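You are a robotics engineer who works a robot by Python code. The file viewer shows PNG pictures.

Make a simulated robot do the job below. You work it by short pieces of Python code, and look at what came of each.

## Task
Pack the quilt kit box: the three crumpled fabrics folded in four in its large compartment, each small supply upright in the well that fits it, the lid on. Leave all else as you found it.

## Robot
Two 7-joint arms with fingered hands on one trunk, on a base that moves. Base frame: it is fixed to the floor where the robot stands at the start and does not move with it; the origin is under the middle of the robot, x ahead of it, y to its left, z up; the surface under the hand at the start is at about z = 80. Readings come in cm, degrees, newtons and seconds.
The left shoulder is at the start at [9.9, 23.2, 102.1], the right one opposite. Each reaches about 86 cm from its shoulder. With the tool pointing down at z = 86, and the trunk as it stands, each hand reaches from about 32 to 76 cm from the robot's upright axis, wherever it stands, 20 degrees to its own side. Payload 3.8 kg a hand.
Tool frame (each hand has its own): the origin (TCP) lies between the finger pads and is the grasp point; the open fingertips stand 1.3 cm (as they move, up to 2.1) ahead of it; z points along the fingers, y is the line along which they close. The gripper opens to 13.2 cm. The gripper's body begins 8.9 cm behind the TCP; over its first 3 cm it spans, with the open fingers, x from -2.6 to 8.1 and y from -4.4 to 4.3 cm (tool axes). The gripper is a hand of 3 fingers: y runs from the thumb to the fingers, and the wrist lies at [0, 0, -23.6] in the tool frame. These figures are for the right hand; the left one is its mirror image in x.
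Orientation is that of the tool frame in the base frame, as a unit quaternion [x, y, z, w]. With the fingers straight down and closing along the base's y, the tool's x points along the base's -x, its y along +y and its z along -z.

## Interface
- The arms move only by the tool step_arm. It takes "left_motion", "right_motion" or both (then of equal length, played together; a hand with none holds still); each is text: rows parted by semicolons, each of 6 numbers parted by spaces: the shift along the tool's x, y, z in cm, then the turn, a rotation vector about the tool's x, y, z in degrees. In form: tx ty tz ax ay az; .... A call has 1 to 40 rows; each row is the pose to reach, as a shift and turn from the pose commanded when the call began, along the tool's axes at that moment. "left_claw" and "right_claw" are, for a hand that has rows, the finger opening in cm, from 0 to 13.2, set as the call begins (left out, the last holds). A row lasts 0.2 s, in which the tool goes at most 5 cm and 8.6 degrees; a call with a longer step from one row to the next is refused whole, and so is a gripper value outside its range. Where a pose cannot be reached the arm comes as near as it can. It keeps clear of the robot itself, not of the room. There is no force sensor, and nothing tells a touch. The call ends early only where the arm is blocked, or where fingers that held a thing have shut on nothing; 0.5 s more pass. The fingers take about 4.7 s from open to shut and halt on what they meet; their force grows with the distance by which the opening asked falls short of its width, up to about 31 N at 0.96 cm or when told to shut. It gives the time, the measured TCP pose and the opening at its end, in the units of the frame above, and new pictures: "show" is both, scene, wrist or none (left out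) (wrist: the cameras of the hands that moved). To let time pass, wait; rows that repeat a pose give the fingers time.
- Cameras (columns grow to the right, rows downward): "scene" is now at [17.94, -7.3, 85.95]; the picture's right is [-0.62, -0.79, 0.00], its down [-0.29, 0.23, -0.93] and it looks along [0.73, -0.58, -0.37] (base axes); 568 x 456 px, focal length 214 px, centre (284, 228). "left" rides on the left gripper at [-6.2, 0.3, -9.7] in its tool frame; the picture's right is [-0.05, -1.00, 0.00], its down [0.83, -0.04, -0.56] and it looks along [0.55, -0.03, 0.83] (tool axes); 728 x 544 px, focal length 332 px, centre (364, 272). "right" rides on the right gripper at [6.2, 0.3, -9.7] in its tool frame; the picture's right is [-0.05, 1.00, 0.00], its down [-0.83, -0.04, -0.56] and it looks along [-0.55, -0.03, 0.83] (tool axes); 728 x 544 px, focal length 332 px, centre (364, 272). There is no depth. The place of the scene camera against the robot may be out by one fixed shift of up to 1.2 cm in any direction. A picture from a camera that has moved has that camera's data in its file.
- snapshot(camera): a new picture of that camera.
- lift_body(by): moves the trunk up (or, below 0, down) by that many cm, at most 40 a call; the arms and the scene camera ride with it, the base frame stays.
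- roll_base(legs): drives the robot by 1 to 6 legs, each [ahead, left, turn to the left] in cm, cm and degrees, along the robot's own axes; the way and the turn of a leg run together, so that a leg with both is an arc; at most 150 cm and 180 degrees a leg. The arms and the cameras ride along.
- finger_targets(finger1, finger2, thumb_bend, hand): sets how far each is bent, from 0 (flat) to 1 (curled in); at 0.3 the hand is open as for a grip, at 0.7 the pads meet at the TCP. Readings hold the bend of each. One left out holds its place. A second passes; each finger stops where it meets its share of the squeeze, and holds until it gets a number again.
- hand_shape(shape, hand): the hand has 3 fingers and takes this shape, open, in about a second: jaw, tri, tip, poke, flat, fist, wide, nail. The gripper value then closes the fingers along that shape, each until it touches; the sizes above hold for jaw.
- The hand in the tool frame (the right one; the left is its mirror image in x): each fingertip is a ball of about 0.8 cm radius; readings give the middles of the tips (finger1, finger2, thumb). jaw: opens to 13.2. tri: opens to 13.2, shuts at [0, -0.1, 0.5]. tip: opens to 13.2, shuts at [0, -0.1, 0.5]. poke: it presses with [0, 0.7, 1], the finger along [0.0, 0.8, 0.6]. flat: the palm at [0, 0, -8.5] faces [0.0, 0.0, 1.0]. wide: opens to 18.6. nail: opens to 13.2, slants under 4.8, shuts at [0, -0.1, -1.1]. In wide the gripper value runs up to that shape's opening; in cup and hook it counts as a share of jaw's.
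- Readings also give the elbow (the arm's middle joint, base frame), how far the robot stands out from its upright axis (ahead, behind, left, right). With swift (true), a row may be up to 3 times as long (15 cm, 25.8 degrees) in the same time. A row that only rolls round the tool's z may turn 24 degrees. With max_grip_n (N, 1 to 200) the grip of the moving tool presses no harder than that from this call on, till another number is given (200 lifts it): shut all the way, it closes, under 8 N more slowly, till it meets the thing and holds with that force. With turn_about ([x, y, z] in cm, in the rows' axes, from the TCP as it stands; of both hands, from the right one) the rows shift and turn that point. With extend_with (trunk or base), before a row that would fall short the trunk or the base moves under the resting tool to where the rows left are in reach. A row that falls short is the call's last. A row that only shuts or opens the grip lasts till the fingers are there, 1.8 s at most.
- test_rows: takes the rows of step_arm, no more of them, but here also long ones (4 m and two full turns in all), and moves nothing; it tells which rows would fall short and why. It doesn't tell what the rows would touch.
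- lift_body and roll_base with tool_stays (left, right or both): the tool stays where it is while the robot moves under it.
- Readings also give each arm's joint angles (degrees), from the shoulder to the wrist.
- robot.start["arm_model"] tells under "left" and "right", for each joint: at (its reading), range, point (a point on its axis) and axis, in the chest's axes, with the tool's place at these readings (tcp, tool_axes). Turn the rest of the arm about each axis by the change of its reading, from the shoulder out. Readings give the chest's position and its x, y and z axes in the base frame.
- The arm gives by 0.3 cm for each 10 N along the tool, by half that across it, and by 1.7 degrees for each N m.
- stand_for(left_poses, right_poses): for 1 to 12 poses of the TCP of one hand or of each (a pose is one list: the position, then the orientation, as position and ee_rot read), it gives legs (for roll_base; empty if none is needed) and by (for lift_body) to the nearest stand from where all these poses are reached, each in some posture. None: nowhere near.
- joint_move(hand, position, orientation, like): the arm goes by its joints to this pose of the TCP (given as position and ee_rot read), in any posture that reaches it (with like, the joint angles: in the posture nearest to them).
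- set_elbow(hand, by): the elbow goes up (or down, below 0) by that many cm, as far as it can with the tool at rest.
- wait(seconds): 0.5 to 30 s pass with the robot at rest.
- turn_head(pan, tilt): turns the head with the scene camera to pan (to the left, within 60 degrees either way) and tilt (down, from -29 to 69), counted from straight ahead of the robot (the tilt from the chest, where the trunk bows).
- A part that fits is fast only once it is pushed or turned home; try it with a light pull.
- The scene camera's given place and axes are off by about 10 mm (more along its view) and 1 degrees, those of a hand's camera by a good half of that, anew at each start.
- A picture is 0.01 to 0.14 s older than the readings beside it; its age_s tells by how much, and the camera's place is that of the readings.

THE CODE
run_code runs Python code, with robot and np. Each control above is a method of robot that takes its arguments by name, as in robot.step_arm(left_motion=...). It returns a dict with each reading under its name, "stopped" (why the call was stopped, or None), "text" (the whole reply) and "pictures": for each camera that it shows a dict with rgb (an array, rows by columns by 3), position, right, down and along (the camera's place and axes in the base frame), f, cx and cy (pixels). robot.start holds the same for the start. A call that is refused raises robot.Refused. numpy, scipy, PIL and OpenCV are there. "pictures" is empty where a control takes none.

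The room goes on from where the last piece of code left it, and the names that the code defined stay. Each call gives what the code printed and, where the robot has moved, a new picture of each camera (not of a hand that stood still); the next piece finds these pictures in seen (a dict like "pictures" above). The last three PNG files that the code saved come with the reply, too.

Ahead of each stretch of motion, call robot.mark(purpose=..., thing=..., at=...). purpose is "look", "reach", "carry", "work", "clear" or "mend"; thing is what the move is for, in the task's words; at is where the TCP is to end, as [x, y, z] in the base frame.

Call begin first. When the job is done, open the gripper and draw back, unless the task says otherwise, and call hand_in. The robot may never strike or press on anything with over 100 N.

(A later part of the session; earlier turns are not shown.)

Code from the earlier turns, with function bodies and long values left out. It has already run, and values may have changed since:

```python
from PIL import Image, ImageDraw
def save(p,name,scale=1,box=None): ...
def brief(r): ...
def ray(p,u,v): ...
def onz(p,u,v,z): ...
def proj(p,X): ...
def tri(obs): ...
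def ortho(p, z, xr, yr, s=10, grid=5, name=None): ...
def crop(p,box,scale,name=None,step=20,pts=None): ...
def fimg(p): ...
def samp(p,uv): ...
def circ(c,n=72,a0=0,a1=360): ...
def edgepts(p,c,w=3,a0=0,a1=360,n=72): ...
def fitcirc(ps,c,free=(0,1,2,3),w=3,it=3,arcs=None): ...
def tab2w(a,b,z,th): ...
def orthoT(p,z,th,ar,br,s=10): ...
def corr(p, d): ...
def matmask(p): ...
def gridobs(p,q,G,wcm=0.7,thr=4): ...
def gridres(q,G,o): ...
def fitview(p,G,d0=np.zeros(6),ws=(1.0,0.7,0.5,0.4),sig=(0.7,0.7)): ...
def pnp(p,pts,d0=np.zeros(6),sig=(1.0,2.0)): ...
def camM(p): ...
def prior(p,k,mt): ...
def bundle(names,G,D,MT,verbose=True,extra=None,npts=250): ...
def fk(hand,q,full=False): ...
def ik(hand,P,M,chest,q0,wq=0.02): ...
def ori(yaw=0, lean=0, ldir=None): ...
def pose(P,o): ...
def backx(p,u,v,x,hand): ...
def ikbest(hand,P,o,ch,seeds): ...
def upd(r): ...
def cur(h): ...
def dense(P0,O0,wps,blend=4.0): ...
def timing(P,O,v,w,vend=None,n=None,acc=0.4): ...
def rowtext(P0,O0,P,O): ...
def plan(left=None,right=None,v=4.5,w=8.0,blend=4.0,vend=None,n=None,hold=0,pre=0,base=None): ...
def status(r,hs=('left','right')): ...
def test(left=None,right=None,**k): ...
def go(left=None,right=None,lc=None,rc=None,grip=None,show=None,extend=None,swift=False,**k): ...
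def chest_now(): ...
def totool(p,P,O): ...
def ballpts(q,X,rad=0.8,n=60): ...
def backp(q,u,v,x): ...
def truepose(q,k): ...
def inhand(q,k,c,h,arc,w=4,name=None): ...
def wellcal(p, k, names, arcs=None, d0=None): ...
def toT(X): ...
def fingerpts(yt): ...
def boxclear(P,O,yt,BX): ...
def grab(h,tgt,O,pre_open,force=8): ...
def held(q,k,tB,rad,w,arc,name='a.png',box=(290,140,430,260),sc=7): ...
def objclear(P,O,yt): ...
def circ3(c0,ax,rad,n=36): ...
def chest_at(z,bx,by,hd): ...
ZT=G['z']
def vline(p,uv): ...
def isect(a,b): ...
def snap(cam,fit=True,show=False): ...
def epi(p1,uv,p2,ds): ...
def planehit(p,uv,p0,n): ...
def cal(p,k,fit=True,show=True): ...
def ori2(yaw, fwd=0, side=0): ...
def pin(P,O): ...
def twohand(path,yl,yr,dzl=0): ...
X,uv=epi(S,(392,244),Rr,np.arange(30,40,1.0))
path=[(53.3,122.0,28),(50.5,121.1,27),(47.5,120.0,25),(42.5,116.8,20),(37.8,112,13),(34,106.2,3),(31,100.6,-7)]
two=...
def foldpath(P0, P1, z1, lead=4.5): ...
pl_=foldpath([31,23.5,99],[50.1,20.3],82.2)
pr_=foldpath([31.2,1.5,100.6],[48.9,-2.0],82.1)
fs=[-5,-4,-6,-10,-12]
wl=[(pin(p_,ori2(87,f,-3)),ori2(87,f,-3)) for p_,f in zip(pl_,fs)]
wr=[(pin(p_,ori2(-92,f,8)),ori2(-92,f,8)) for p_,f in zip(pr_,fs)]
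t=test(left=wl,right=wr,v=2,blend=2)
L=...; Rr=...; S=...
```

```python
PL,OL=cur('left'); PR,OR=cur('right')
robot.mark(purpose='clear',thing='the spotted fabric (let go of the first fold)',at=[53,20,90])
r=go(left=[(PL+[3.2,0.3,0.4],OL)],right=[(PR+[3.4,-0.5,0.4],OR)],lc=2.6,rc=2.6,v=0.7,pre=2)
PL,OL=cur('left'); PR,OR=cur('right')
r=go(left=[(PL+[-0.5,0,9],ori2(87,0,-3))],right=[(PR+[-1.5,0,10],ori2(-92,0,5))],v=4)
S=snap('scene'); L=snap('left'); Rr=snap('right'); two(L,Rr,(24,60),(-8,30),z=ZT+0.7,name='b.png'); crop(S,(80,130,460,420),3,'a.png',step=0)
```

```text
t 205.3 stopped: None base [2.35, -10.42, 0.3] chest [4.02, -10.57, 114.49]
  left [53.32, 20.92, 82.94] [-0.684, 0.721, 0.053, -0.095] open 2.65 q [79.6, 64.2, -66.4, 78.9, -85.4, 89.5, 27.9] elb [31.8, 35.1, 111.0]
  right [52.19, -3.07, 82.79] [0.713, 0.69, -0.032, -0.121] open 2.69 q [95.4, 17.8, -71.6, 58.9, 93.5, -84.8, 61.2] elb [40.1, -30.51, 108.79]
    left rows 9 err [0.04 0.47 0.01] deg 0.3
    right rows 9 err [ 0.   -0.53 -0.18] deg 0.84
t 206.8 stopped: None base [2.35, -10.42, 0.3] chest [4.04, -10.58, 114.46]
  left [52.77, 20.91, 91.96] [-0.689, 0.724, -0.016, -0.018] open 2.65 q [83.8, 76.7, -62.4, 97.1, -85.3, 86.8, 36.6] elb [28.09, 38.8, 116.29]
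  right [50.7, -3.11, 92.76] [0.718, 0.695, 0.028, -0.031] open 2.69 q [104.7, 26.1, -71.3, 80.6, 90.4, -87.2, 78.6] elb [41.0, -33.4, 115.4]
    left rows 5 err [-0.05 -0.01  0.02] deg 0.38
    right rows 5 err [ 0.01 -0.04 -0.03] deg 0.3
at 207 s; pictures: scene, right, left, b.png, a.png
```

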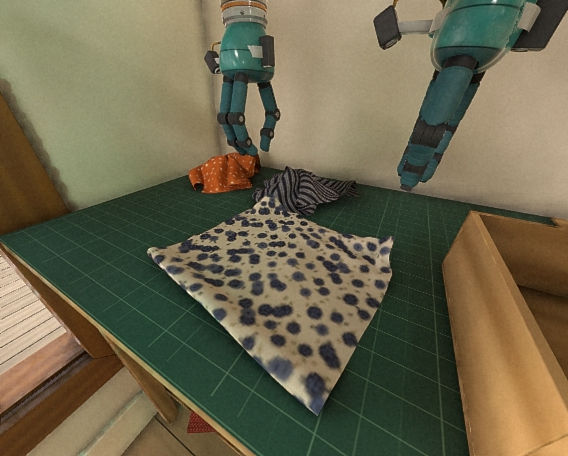

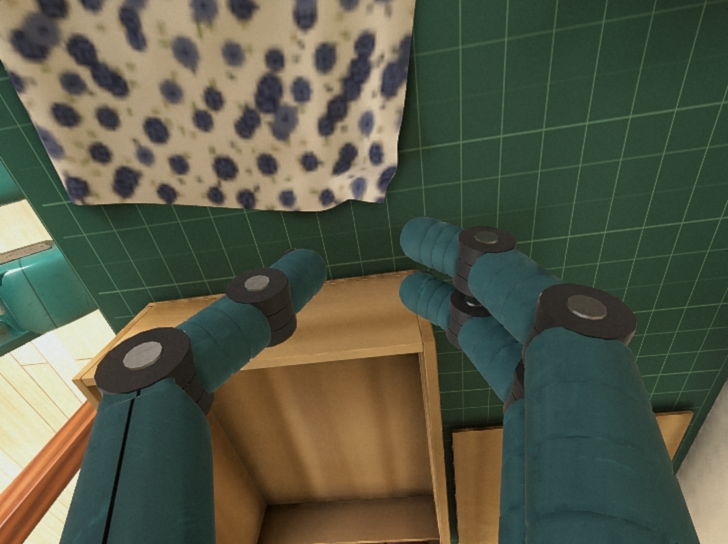

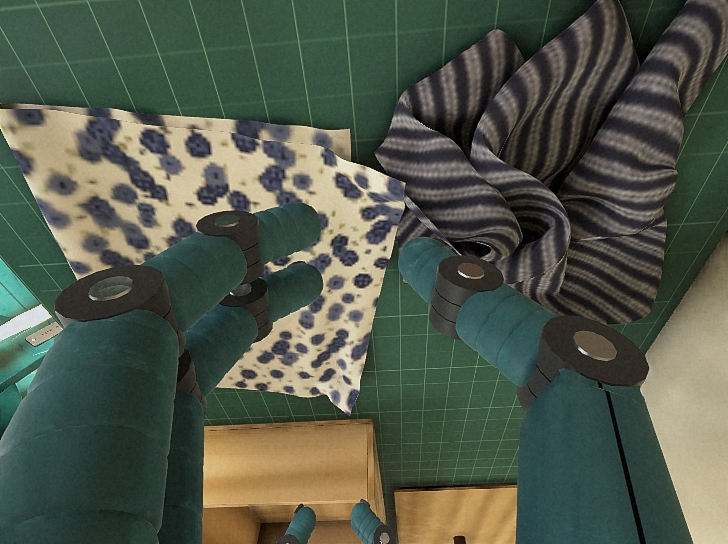

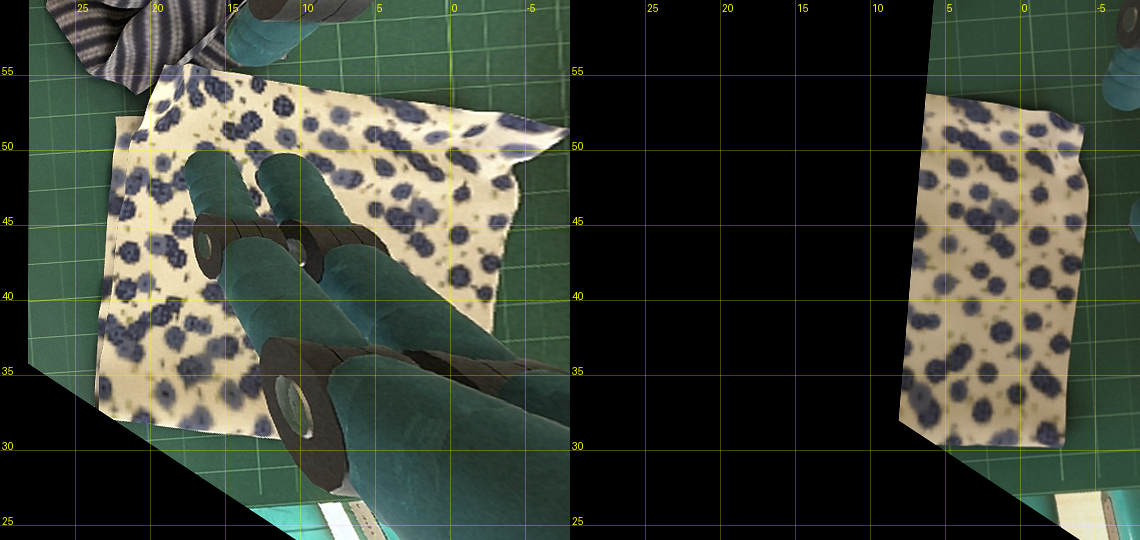

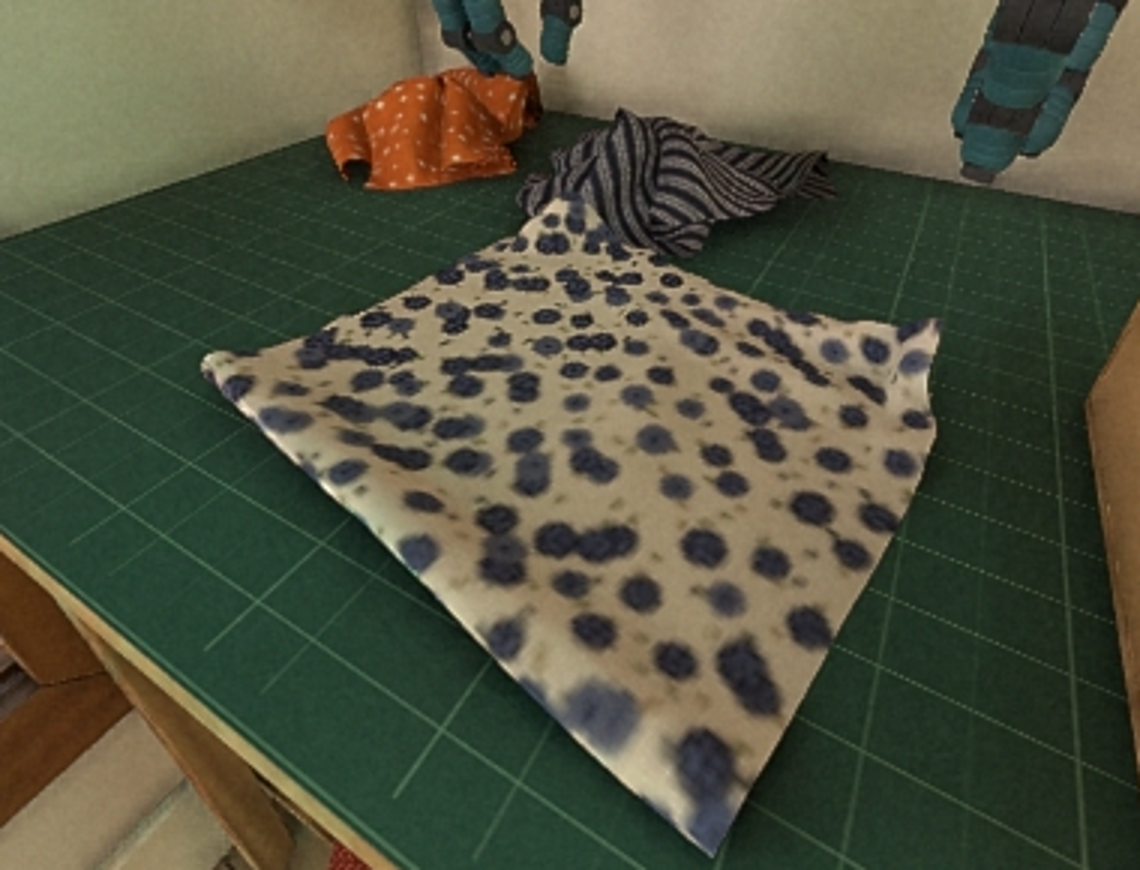

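```python
print(robot.test_rows(right_motion='0 0 0 0 0 0')['text'])
OG=ori2(-4,0,6)
gL=np.array([48.6,-2.65,81.72]); gR=np.array([32.4,-1.25,81.72])
wl=[([49.5,6,91],ori2(25,0,3)),(gL+[0,0,6],OG),(gL+[0,0,2.5],None)]; wr=[([36,-2,92],ori2(-25,0,4)),(gR+[0,0,6],OG),(gR+[0,0,2.5],None)]
t=test(left=wl+[(gL,None)],right=wr+[(gR,None)])
# box fold poses by my model
ch=chest_now()
for h,seed,ys in (('left',[77,68,-66,88,-85,87,-50],-17.8),('right',[94,20,-72,100,92,-82,-100],-34.2)):
    q_=np.array(seed,float)
    for x,z,f in [(50,116,22),(50,106,15),(35,95,0),(35,95,-10),(48.3,84,5)]:
        q_,e,pts=ik(h,[x,ys,z],ori2(92,f,0).as_matrix(),ch,q_); print(h,x,z,f,q_.round(),round(e,2),pts[3].round())
```

```text
every row is in reach
right fingertips at the last pose, as now bent (base frame): [[52.9, -1.9, 92.3], [52.8, -4.3, 92.1], [48.5, -3.0, 92.4]]
15 rows: every row is in reach
left fingertips at the last pose, as now bent (base frame): [[50.0, -0.6, 81.5], [47.6, -0.4, 81.5], [48.6, -4.8, 81.2]]
right fingertips at the last pose, as now bent (base frame): [[31.4, 1.1, 81.4], [33.8, 1.0, 81.4], [32.3, -3.2, 81.1]]
left 50 116 22 [128.  29. -63.  85. -91. 104.  85.] 0.0 [ 38.  11. 129.]
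left 50 106 15 [118.  28. -66.  88. -93.  98.  87.] 0.0 [ 40.  11. 123.]
left 35 95 0 [107.  25. -69. 109. -87.  94. 109.] 0.0 [ 41.  11. 117.]
left 35 95 -10 [104.  25. -67. 102. -80.  95. 102.] 0.0 [ 41.  12. 115.]
left 48.3 84 5 [ 100.   22.  -80.   86. -101.   82.   87.] 0.0 [ 41.  11. 112.]
right 50 116 22 [ 109.   79.  -51.  113.   97. -102. -121.] 0.0 [ 28. -58. 125.]
right 50 106 15 [  98.   79.  -55.  117.   94.  -95. -120.] 0.0 [ 29. -59. 122.]
right 35 95 0 [  87.   87.  -60.  140.   99.  -86. -107.] 0.0 [ 24. -62. 120.]
right 35 95 -10 [  87.   83.  -61.  132.  107.  -91. -112.] 0.0 [ 26. -61. 119.]
right 48.3 84 5 [  80.   72.  -70.  115.   79.  -78. -119.] 0.0 [ 30. -59. 113.]
at 207 s; pictures: scene
```

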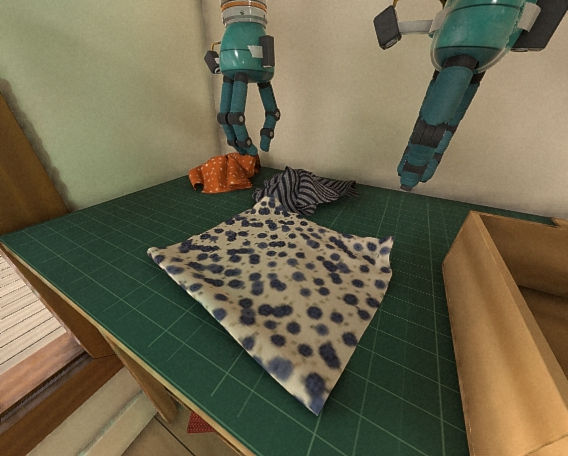

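```python
robot.mark(purpose='reach',thing='the spotted fabric (right side, both layers)',at=list(gL))
r=upd(robot.turn_head(pan=-25,tilt=25))
r=go(left=wl,right=wr,lc=3.6,rc=3.6,v=4)
L=snap('left',show=True); Rr=snap('right',show=True); two(L,Rr,(26,56),(-12,12),s=22,z=ZT+0.4,name='b.png')
offL=truepose(L,'L')[0]-cur('left')[0]; offR=truepose(Rr,'R')[0]-cur('right')[0]; print(offL,offR)
```

```text
t 211.7 stopped: None base [2.35, -10.42, 0.3] chest [4.03, -10.58, 114.47]
  left [48.72, -2.68, 84.27] [0.033, 0.998, 0.052, 0.0] open 3.63 q [91.8, 41.5, -74.5, 98.8, -99.8, 90.8, -17.3] elb [38.88, 23.0, 110.79]
  right [32.46, -1.14, 84.21] [0.038, 0.998, 0.053, -0.002] open 3.67 q [98.5, 22.0, -81.1, 112.4, 77.4, -79.7, 26.2] elb [40.61, -32.2, 110.7]
    left rows 14 err [ 0.12 -0.03  0.05] deg 0.3
    right rows 14 err [ 0.06  0.11 -0.01] deg 0.37
cal L dev [-0.19  0.28 -0.01 -0.22 -0.17 -0.23] n 231 res 0.12 
cal R dev [ 0.04 -0.21  0.01 -0.34 -0.05 -0.32] n 302 res 0.14 
[0.17 0.07 0.16] [-0.22 -0.22  0.47]
at 212 s; pictures: scene, right, left, b.png
```

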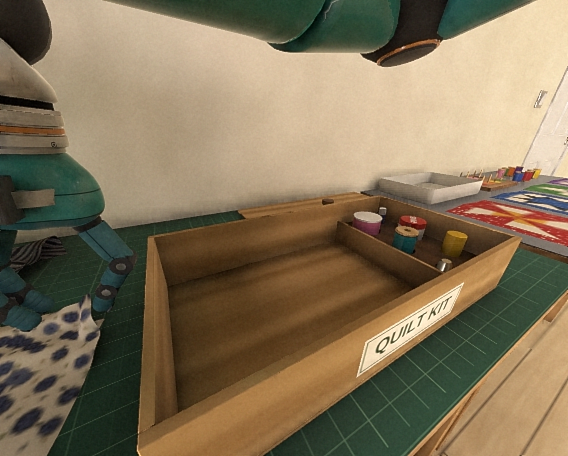

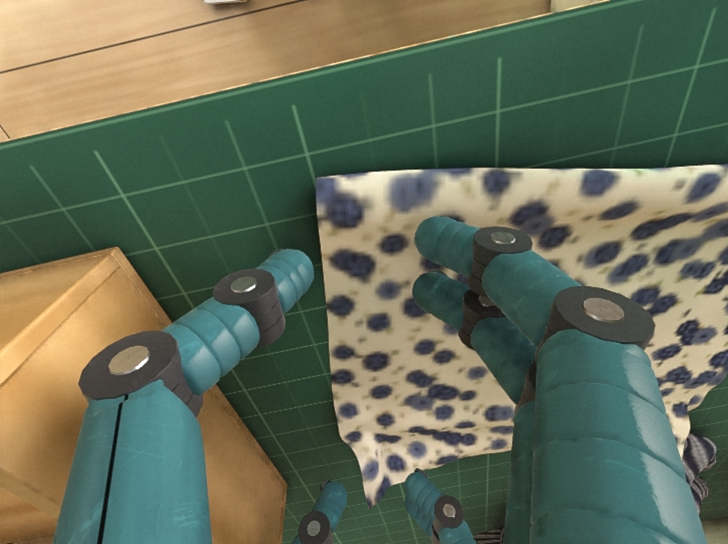

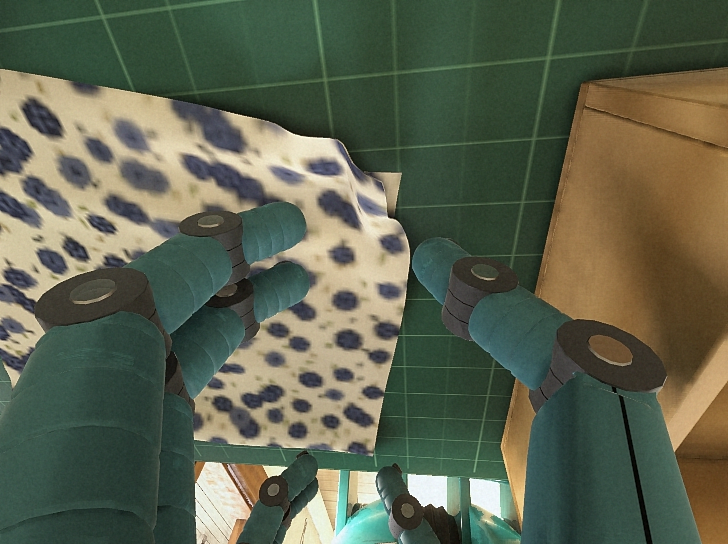

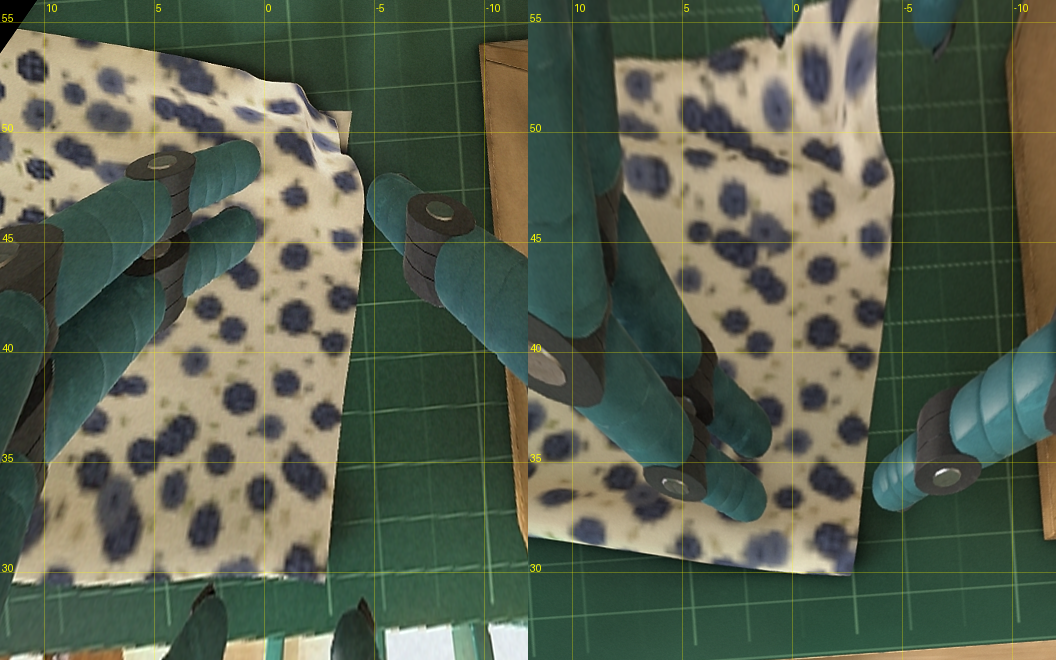

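```python
def scoop(hands,shift=2.2,n=7,up=0.0,show='wrist'):
    # close while moving along the closing line so that the fingers stay and the thumb sweeps
    a={}
    for h in hands:
        O=cur(h)[1]; d=O.apply([0,1,0]); d[2]=0; d/=np.linalg.norm(d)
        rows=[O.inv().apply(d*shift*(i+1)/n+np.array([0,0,up])*(i+1)/n) for i in range(n)]; rows+= [rows[-1]]*2
        a[h+'_motion']='; '.join(f'{t[0]:.3f} {t[1]:.3f} {t[2]:.3f} 0 0 0' for t in rows); a[h+'_claw']=0
    r=upd(robot.step_arm(**a,max_grip_n=200,show=show)); status(r,hands)
    for h in hands: print(r[h+'_fingertips'])
    return r
r=go(left=[(np.array([48.7,-2.7,81.72])-offL,OG)],right=[(np.array([32.3,-1.3,81.72])-offR,OG)],v=1.5)
r=scoop(['left','right'])
```

```text
t 213.0 stopped: None base [2.35, -10.43, 0.3] chest [3.97, -10.61, 114.48]
  left [48.56, -2.76, 81.49] [0.032, 0.998, 0.051, 0.0] open 3.63 q [89.5, 40.3, -76.1, 97.6, -102.4, 88.5, -17.5] elb [38.71, 22.7, 109.3]
  right [32.48, -1.14, 81.71] [0.034, 0.998, 0.049, -0.001] open 3.74 q [96.4, 20.8, -83.4, 110.5, 74.7, -78.4, 25.2] elb [40.31, -32.01, 109.22]
    left rows 4 err [ 0.03  0.01 -0.07] deg 0.42
    right rows 4 err [-0.04 -0.06  0.46] deg 0.4
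t 215.3 stopped: None base [2.35, -10.43, 0.3] chest [3.95, -10.63, 114.47]
  left [48.64, -0.58, 81.62] [0.032, 0.998, 0.051, 0.0] open 0.0 q [88.7, 43.8, -75.8, 99.7, -102.3, 88.1, -18.9] elb [38.09, 24.71, 109.61]
  right [32.7, 1.07, 81.78] [0.034, 0.998, 0.051, 0.0] open 0.0 q [97.1, 17.4, -82.8, 106.3, 75.1, -78.6, 24.3] elb [40.07, -30.02, 109.11]
[[-1.29, 0.5, 0.72], [1.28, 0.61, 0.65], [0.03, -0.67, 0.59]]
[[1.19, 0.14, 0.57], [-1.15, 0.24, 0.62], [0.03, -1.28, 0.51]]
at 215 s; pictures: scene, right, left
```

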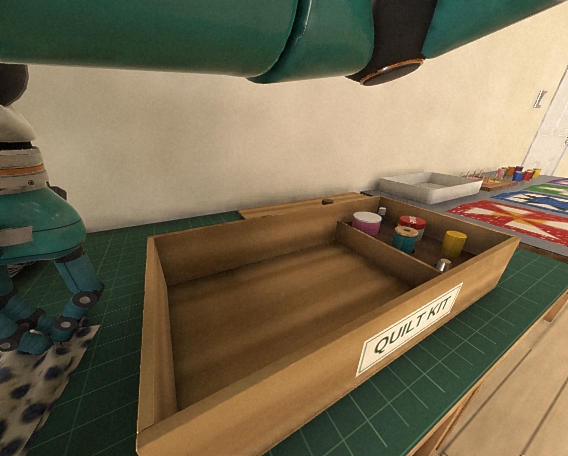

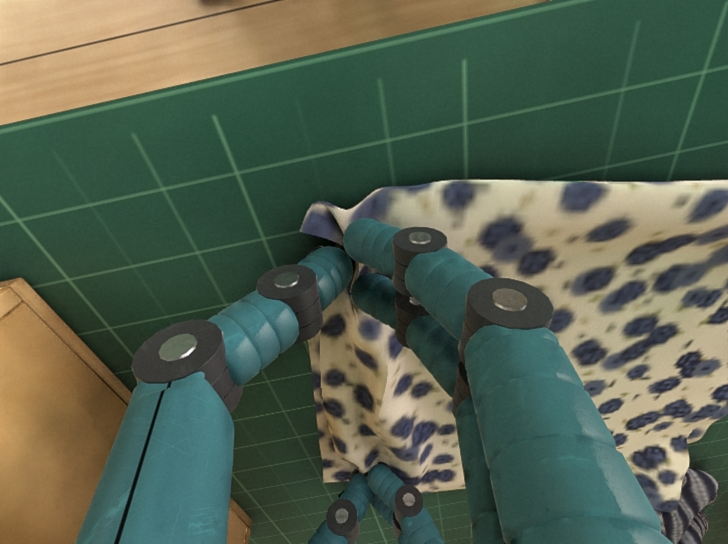

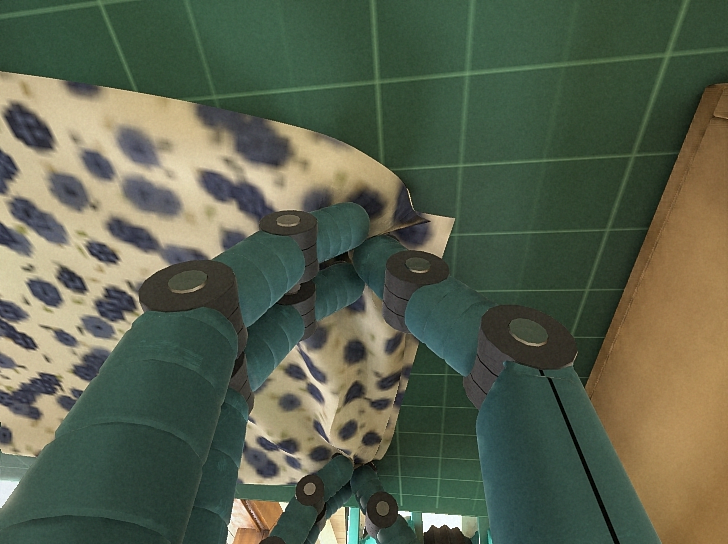

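```python
L=snap('left',show=True); Rr=snap('right',show=True)
crop(L,(300,150,500,480),3,'a.png'); crop(Rr,(260,170,480,510),3,'b.png')
print(truepose(L,'L')[0]-cur('left')[0],truepose(Rr,'R')[0]-cur('right')[0])
```

```text
cal L dev [-0.14  0.28 -0.03 -0.18 -0.14 -0.29] n 180 res 0.1 
cal R dev [ 0.03 -0.2   0.03 -0.36 -0.02 -0.35] n 201 res 0.1 
[0.21 0.05 0.18] [-0.17 -0.16  0.39]
at 216 s; pictures: a.png, b.png
```

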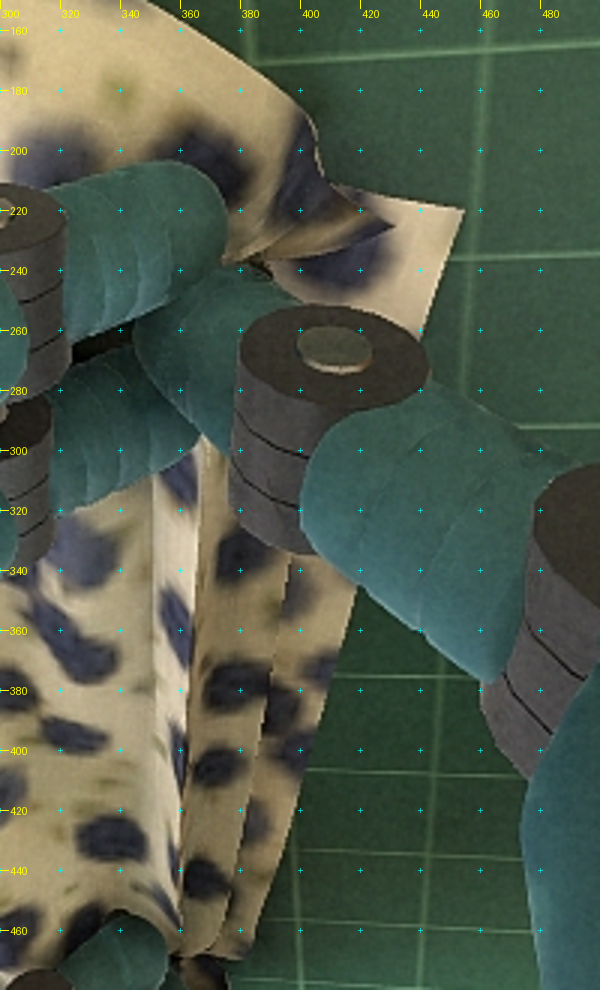

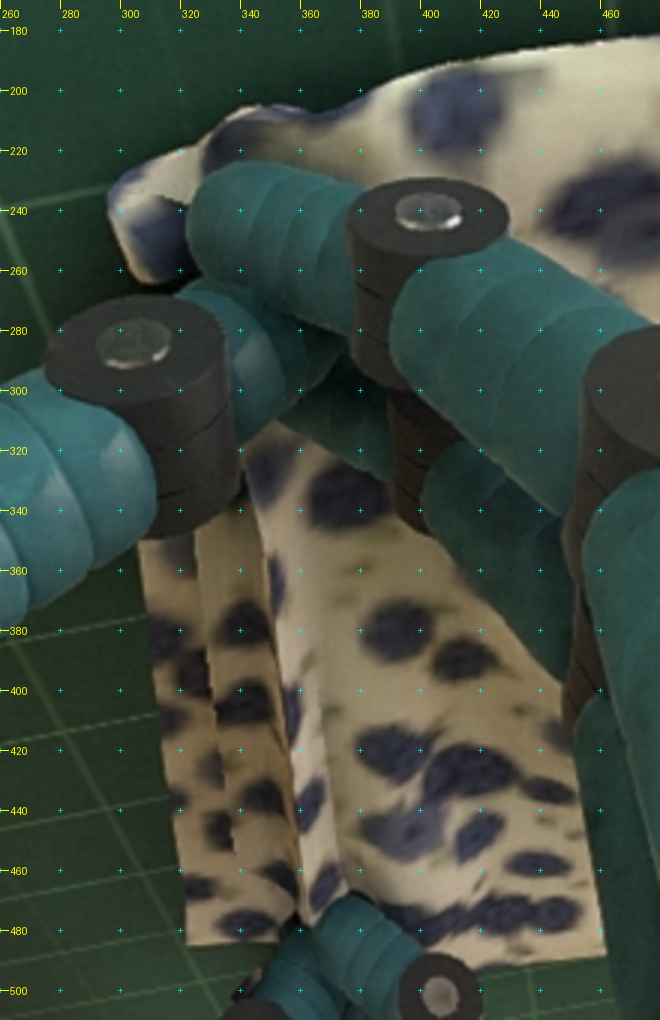

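```python
robot.mark(purpose='mend',thing='the spotted fabric (left pinch missed the lower layer)',at=[48.6,-1.3,81.2])
PL,_=cur('left'); PR,OR=cur('right'); OG2=ori2(-4,0,9)
r=go(left=[(PL+[0,0.5,1.2],OG)],right=[(PR+[0,0.3,2.0],OR)],v=1.5)
r=go(left=[([48.5,-1.25,83.2],OG2)],lc=2.7,v=1,pre=4)
L=snap('left',show=True); Rr=snap('right',show=True); two(L,Rr,(26,56),(-12,12),s=22,z=ZT+0.2,name='b.png')
crop(L,(280,130,500,480),3,'a.png')
```

```text
t 217.1 stopped: None base [2.35, -10.42, 0.3] chest [4.04, -10.57, 114.48]
  left [48.7, -0.03, 82.78] [0.037, 0.998, 0.053, -0.003] open 0.0 q [89.5, 44.9, -75.1, 100.4, -100.8, 89.2, -19.8] elb [37.99, 25.1, 110.19]
  right [32.69, 1.41, 83.27] [0.034, 0.998, 0.052, -0.002] open 0.0 q [98.2, 17.5, -81.2, 106.7, 76.7, -79.6, 24.5] elb [40.29, -29.8, 109.78]
    left rows 3 err [ 0.06  0.05 -0.04] deg 0.29
    right rows 3 err [-0.01  0.04 -0.51] deg 0.26
t 219.7 stopped: None base [2.35, -10.42, 0.3] chest [4.04, -10.58, 114.49]
  left [48.5, -1.28, 83.17] [0.037, 0.996, 0.081, -0.003] open 2.73 q [91.6, 41.3, -76.3, 98.5, -100.9, 92.3, -17.5] elb [38.8, 22.92, 110.49]
    left rows 7 err [ 0.   -0.03 -0.03] deg 0.39
cal L dev [-0.16  0.23 -0.09 -0.21 -0.15 -0.29] n 217 res 0.2 
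cal R dev [ 0.02 -0.19  0.05 -0.35 -0.02 -0.32] n 281 res 0.1
at 220 s; pictures: scene, right, left, b.png, a.png
```

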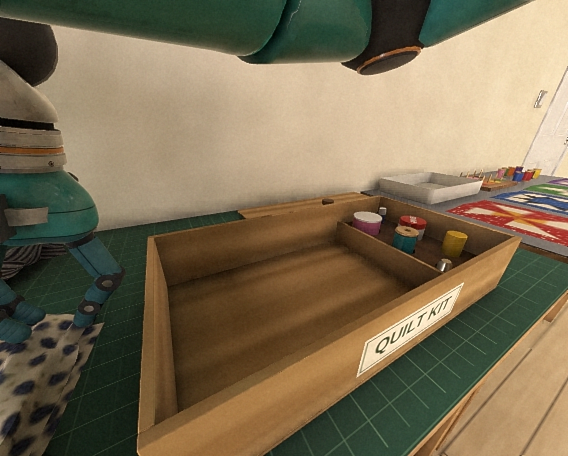

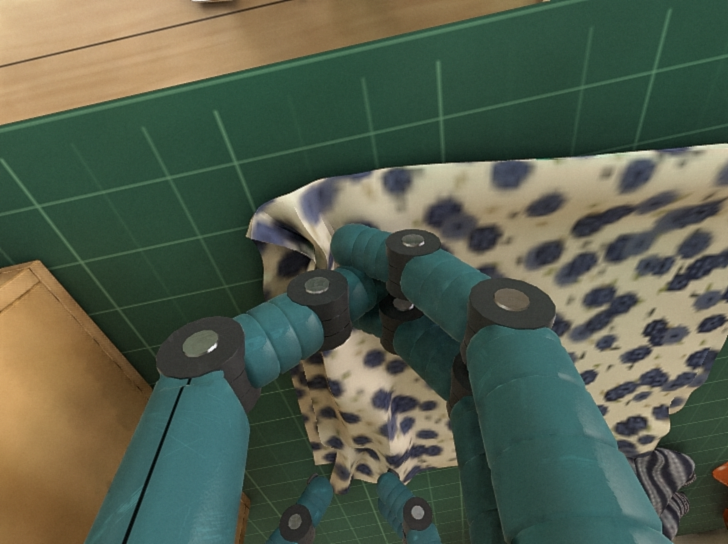

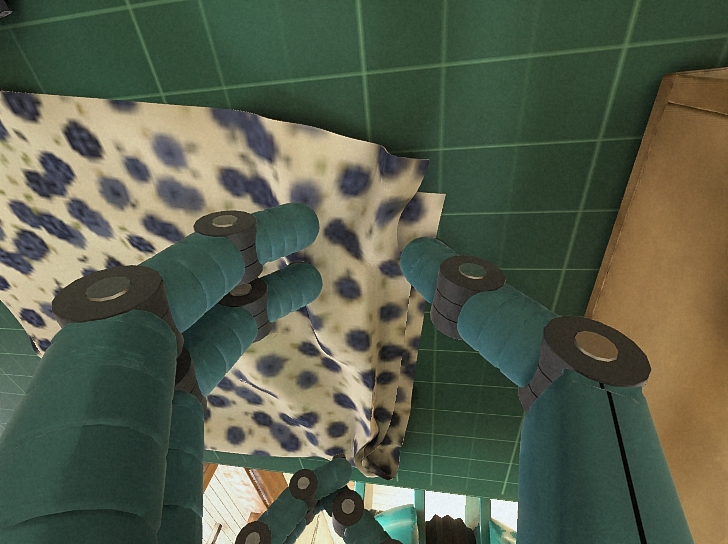

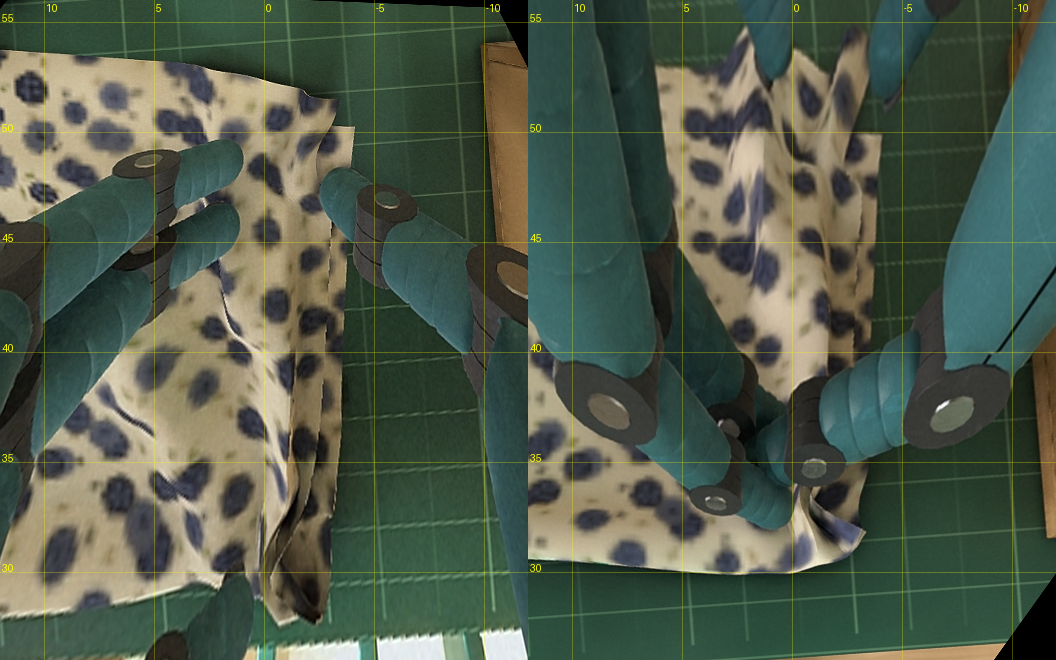

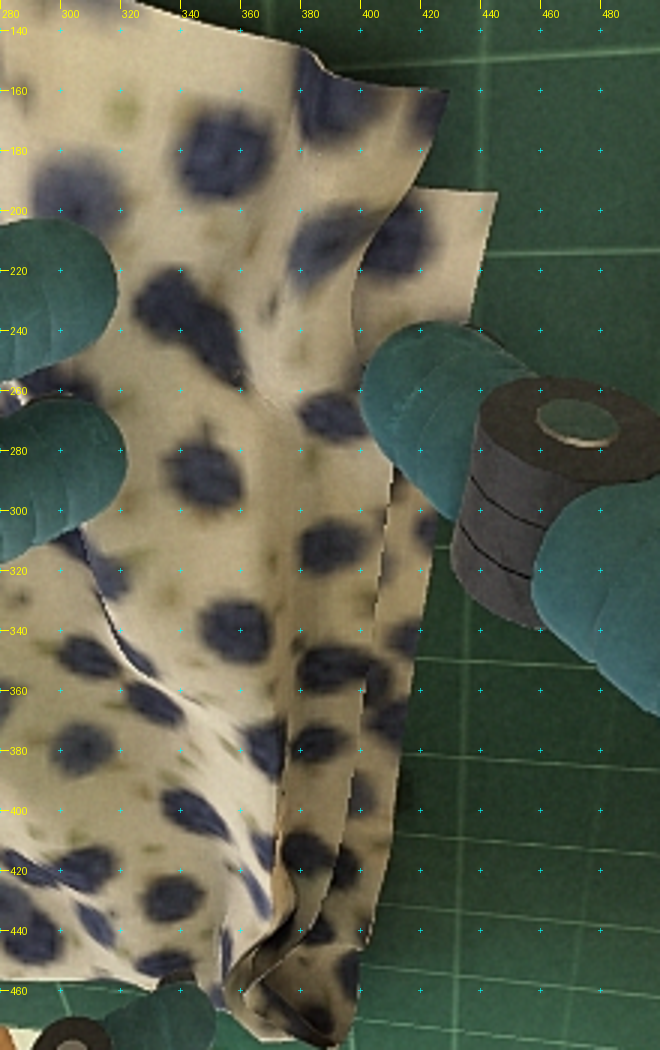

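```python
r=go(left=[([48.45,-1.25,81.05],OG2)],v=1.2,show='wrist'); print(r['left_fingertips'])
crop(r['pictures']['left'],(280,130,500,480),3,'a.png')
r=scoop(['left'],shift=1.0,n=5)
crop(r['pictures']['left'],(280,130,500,480),3,'b.png')
```

```text
t 221.3 stopped: None base [2.35, -10.42, 0.3] chest [3.97, -10.6, 114.46]
  left [48.52, -1.43, 81.46] [0.034, 0.997, 0.073, -0.002] open 2.77 q [89.8, 40.9, -76.9, 97.9, -102.6, 90.0, -17.7] elb [38.61, 23.01, 109.5]
    left rows 4 err [ 0.07 -0.18  0.41] deg 0.64
[[-1.27, 2.25, 0.48], [1.26, 2.11, 0.56], [-0.03, -1.98, 0.26]]
t 223.2 stopped: None base [2.35, -10.42, 0.3] chest [4.02, -10.59, 114.45]
  left [48.56, -0.36, 81.29] [0.034, 0.997, 0.075, -0.001] open 0.0 q [89.4, 42.3, -77.1, 98.7, -102.8, 89.9, -18.2] elb [38.38, 23.82, 109.5]
[[-1.24, 0.38, 0.52], [1.2, 0.41, 0.67], [0.06, -0.5, 0.29]]
at 223 s; pictures: scene, left, a.png, b.png
```

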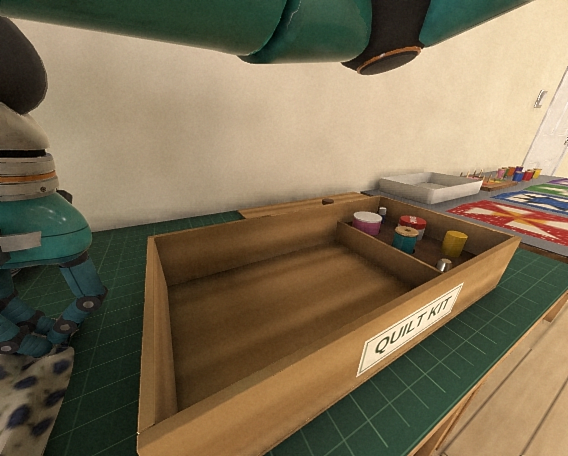

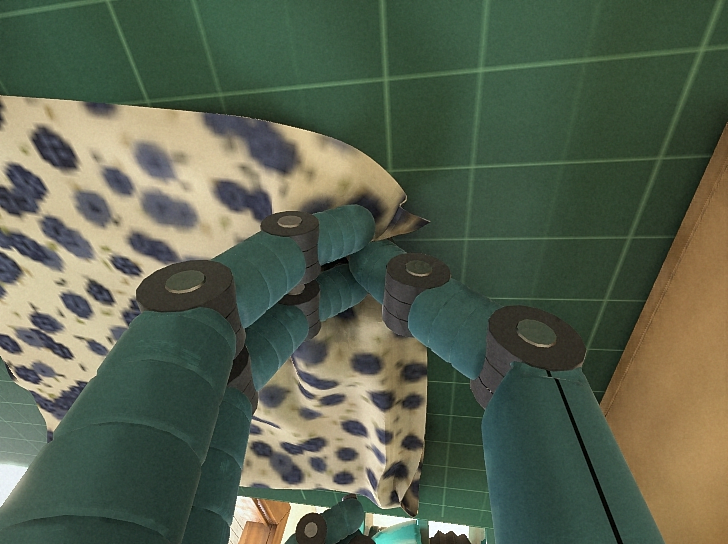

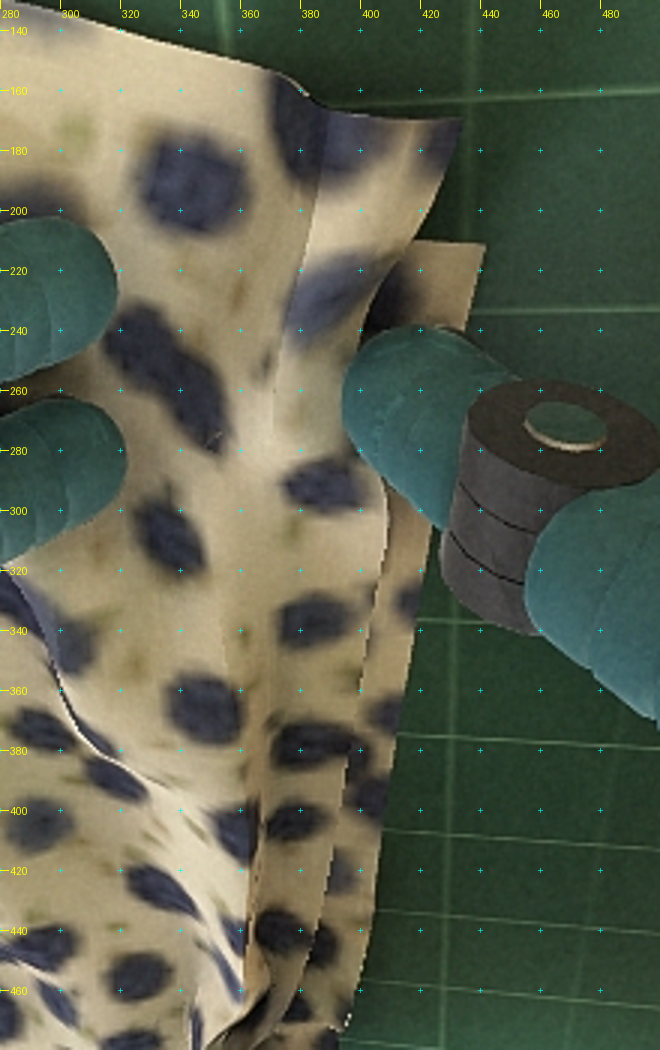

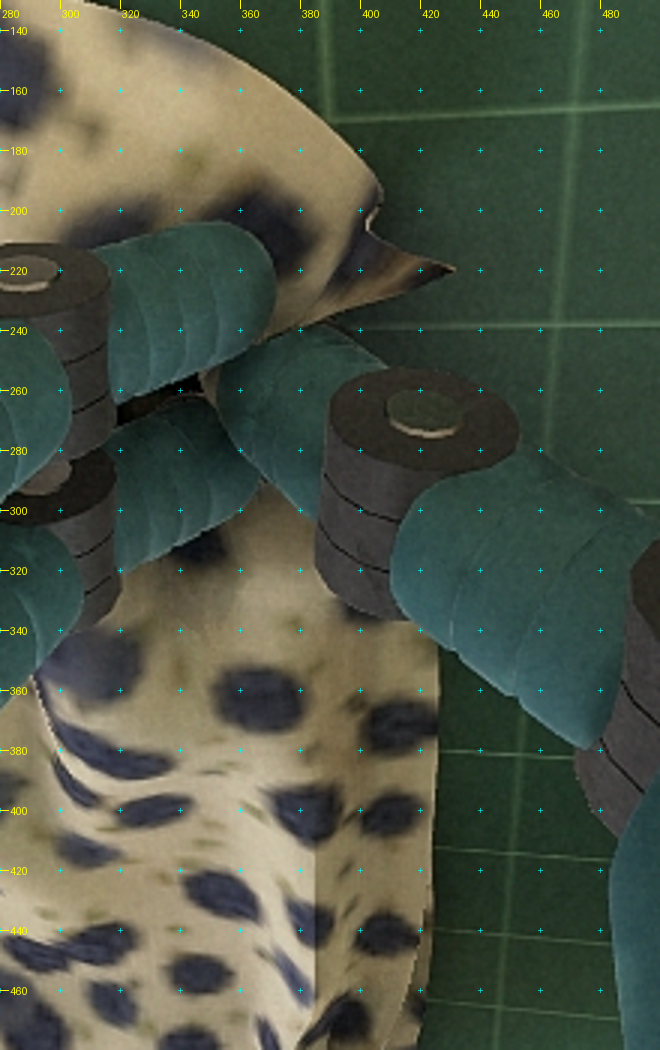

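```python
robot.mark(purpose='work',thing='the spotted fabric (second fold)',at=[48.6,0,88])
PL,_=cur('left'); PR,OR=cur('right')
r=go(left=[([48.8,0.5,88],OG)],right=[([32.7,1.8,88],OG)],v=2.5)
L=snap('left'); Rr=snap('right'); S=snap('scene'); crop(S,(0,200,200,456),4,'a.png')
print(r['left_fingertips'],r['right_fingertips'])
```

```text
t 224.9 stopped: None base [2.35, -10.42, 0.3] chest [4.02, -10.55, 114.47]
  left [48.78, 0.64, 87.75] [0.033, 0.998, 0.055, -0.003] open 0.0 q [93.2, 47.7, -72.0, 102.6, -96.1, 93.5, -19.5] elb [38.0, 25.79, 112.91]
  right [32.64, 1.77, 87.98] [0.034, 0.998, 0.052, -0.003] open 0.0 q [102.1, 18.2, -76.4, 107.9, 81.9, -83.2, 25.1] elb [40.62, -29.5, 112.38]
    left rows 5 err [-0.02  0.14 -0.25] deg 0.4
    right rows 5 err [-0.06 -0.03 -0.02] deg 0.17
[[-1.24, 0.38, 0.52], [1.16, 0.28, 0.48], [-0.02, -0.45, 0.34]] [[1.22, -0.41, 0.25], [-1.12, -0.81, -0.08], [-0.1, -0.17, -0.38]]
at 225 s; pictures: scene, right, left, a.png
```

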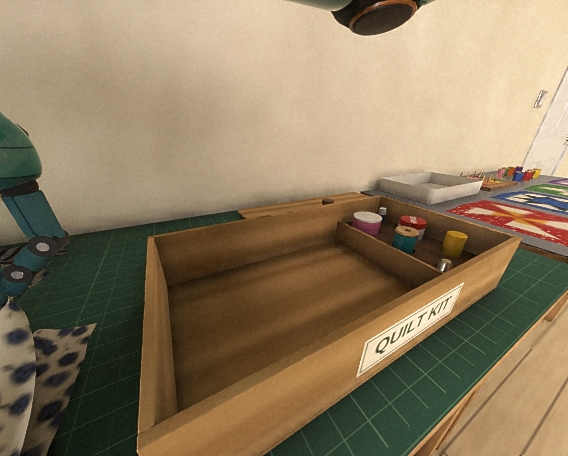

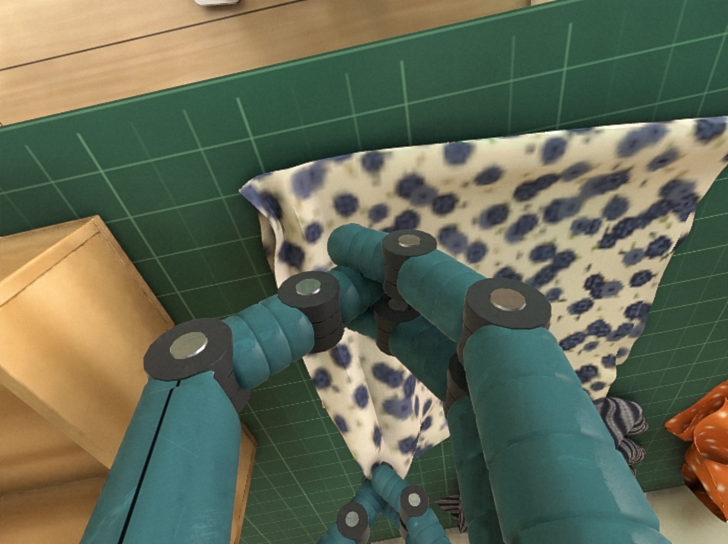

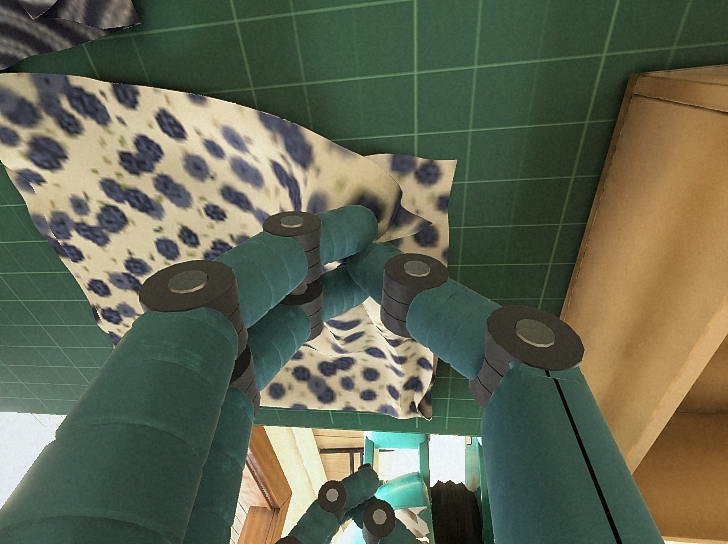

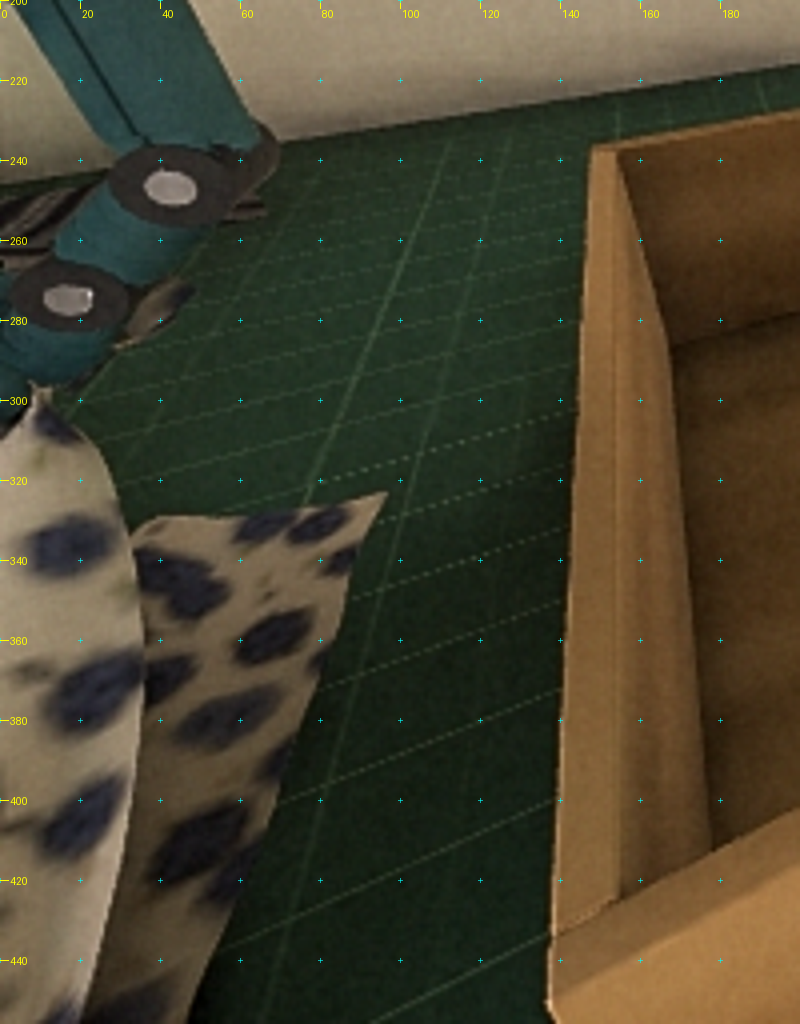

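```python
robot.mark(purpose='mend',thing='the spotted fabric (grip both layers anew)',at=[48.6,-1.2,81.2])
OE=ori2(-93,0,0); OG3=ori2(-4,0,2)
r=go(left=[([48.6,0.2,82.6],OG3)],right=[([31.5,-0.3,86],OE)],rc=3.0,v=2.5)
r=go(left=[([48.5,-0.9,83.3],OG3)],lc=2.7,v=1,pre=4)
L=snap('left',show=True); Rr=snap('right',show=True); two(L,Rr,(26,56),(-12,12),s=22,z=ZT+0.2,name='b.png')
print(r['left_fingertips'],r['right_fingertips'])
```

```text
t 228.1 stopped: None base [2.35, -10.42, 0.3] chest [4.05, -10.56, 114.42]
  left [48.63, 0.14, 82.59] [0.037, 0.999, 0.017, 0.0] open 0.0 q [87.3, 47.7, -73.1, 102.5, -100.7, 86.1, -21.1] elb [37.22, 26.79, 109.8]
  right [31.61, -0.27, 86.02] [0.725, 0.688, 0.002, 0.002] open 3.08 q [97.9, 15.7, -75.6, 108.2, 79.3, -91.4, 115.5] elb [40.11, -28.89, 109.49]
    left rows 13 err [ 0.03 -0.06 -0.01] deg 0.26
    right rows 13 err [0.11 0.03 0.02] deg 0.32
t 230.6 stopped: None base [2.35, -10.42, 0.3] chest [4.05, -10.55, 114.42]
  left [48.52, -0.87, 83.29] [0.033, 0.999, 0.017, 0.0] open 2.77 q [88.3, 46.4, -72.8, 102.2, -100.2, 87.0, -19.6] elb [37.59, 25.99, 109.99]
    left rows 7 err [ 0.02  0.03 -0.01] deg 0.23
cal L dev [-0.1   0.17 -0.08 -0.12 -0.13 -0.27] n 210 res 0.11 
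cal R dev [-0.43 -0.28 -0.11 -0.07  0.04 -0.17] n 118 res 0.06 
[[-1.21, 2.24, 0.54], [1.19, 2.23, 0.61], [0.02, -2.28, 0.37]] [[1.24, 2.35, 0.47], [-1.18, 2.29, 0.48], [0.0, -2.34, 0.46]]
at 231 s; pictures: scene, right, left, b.png
```

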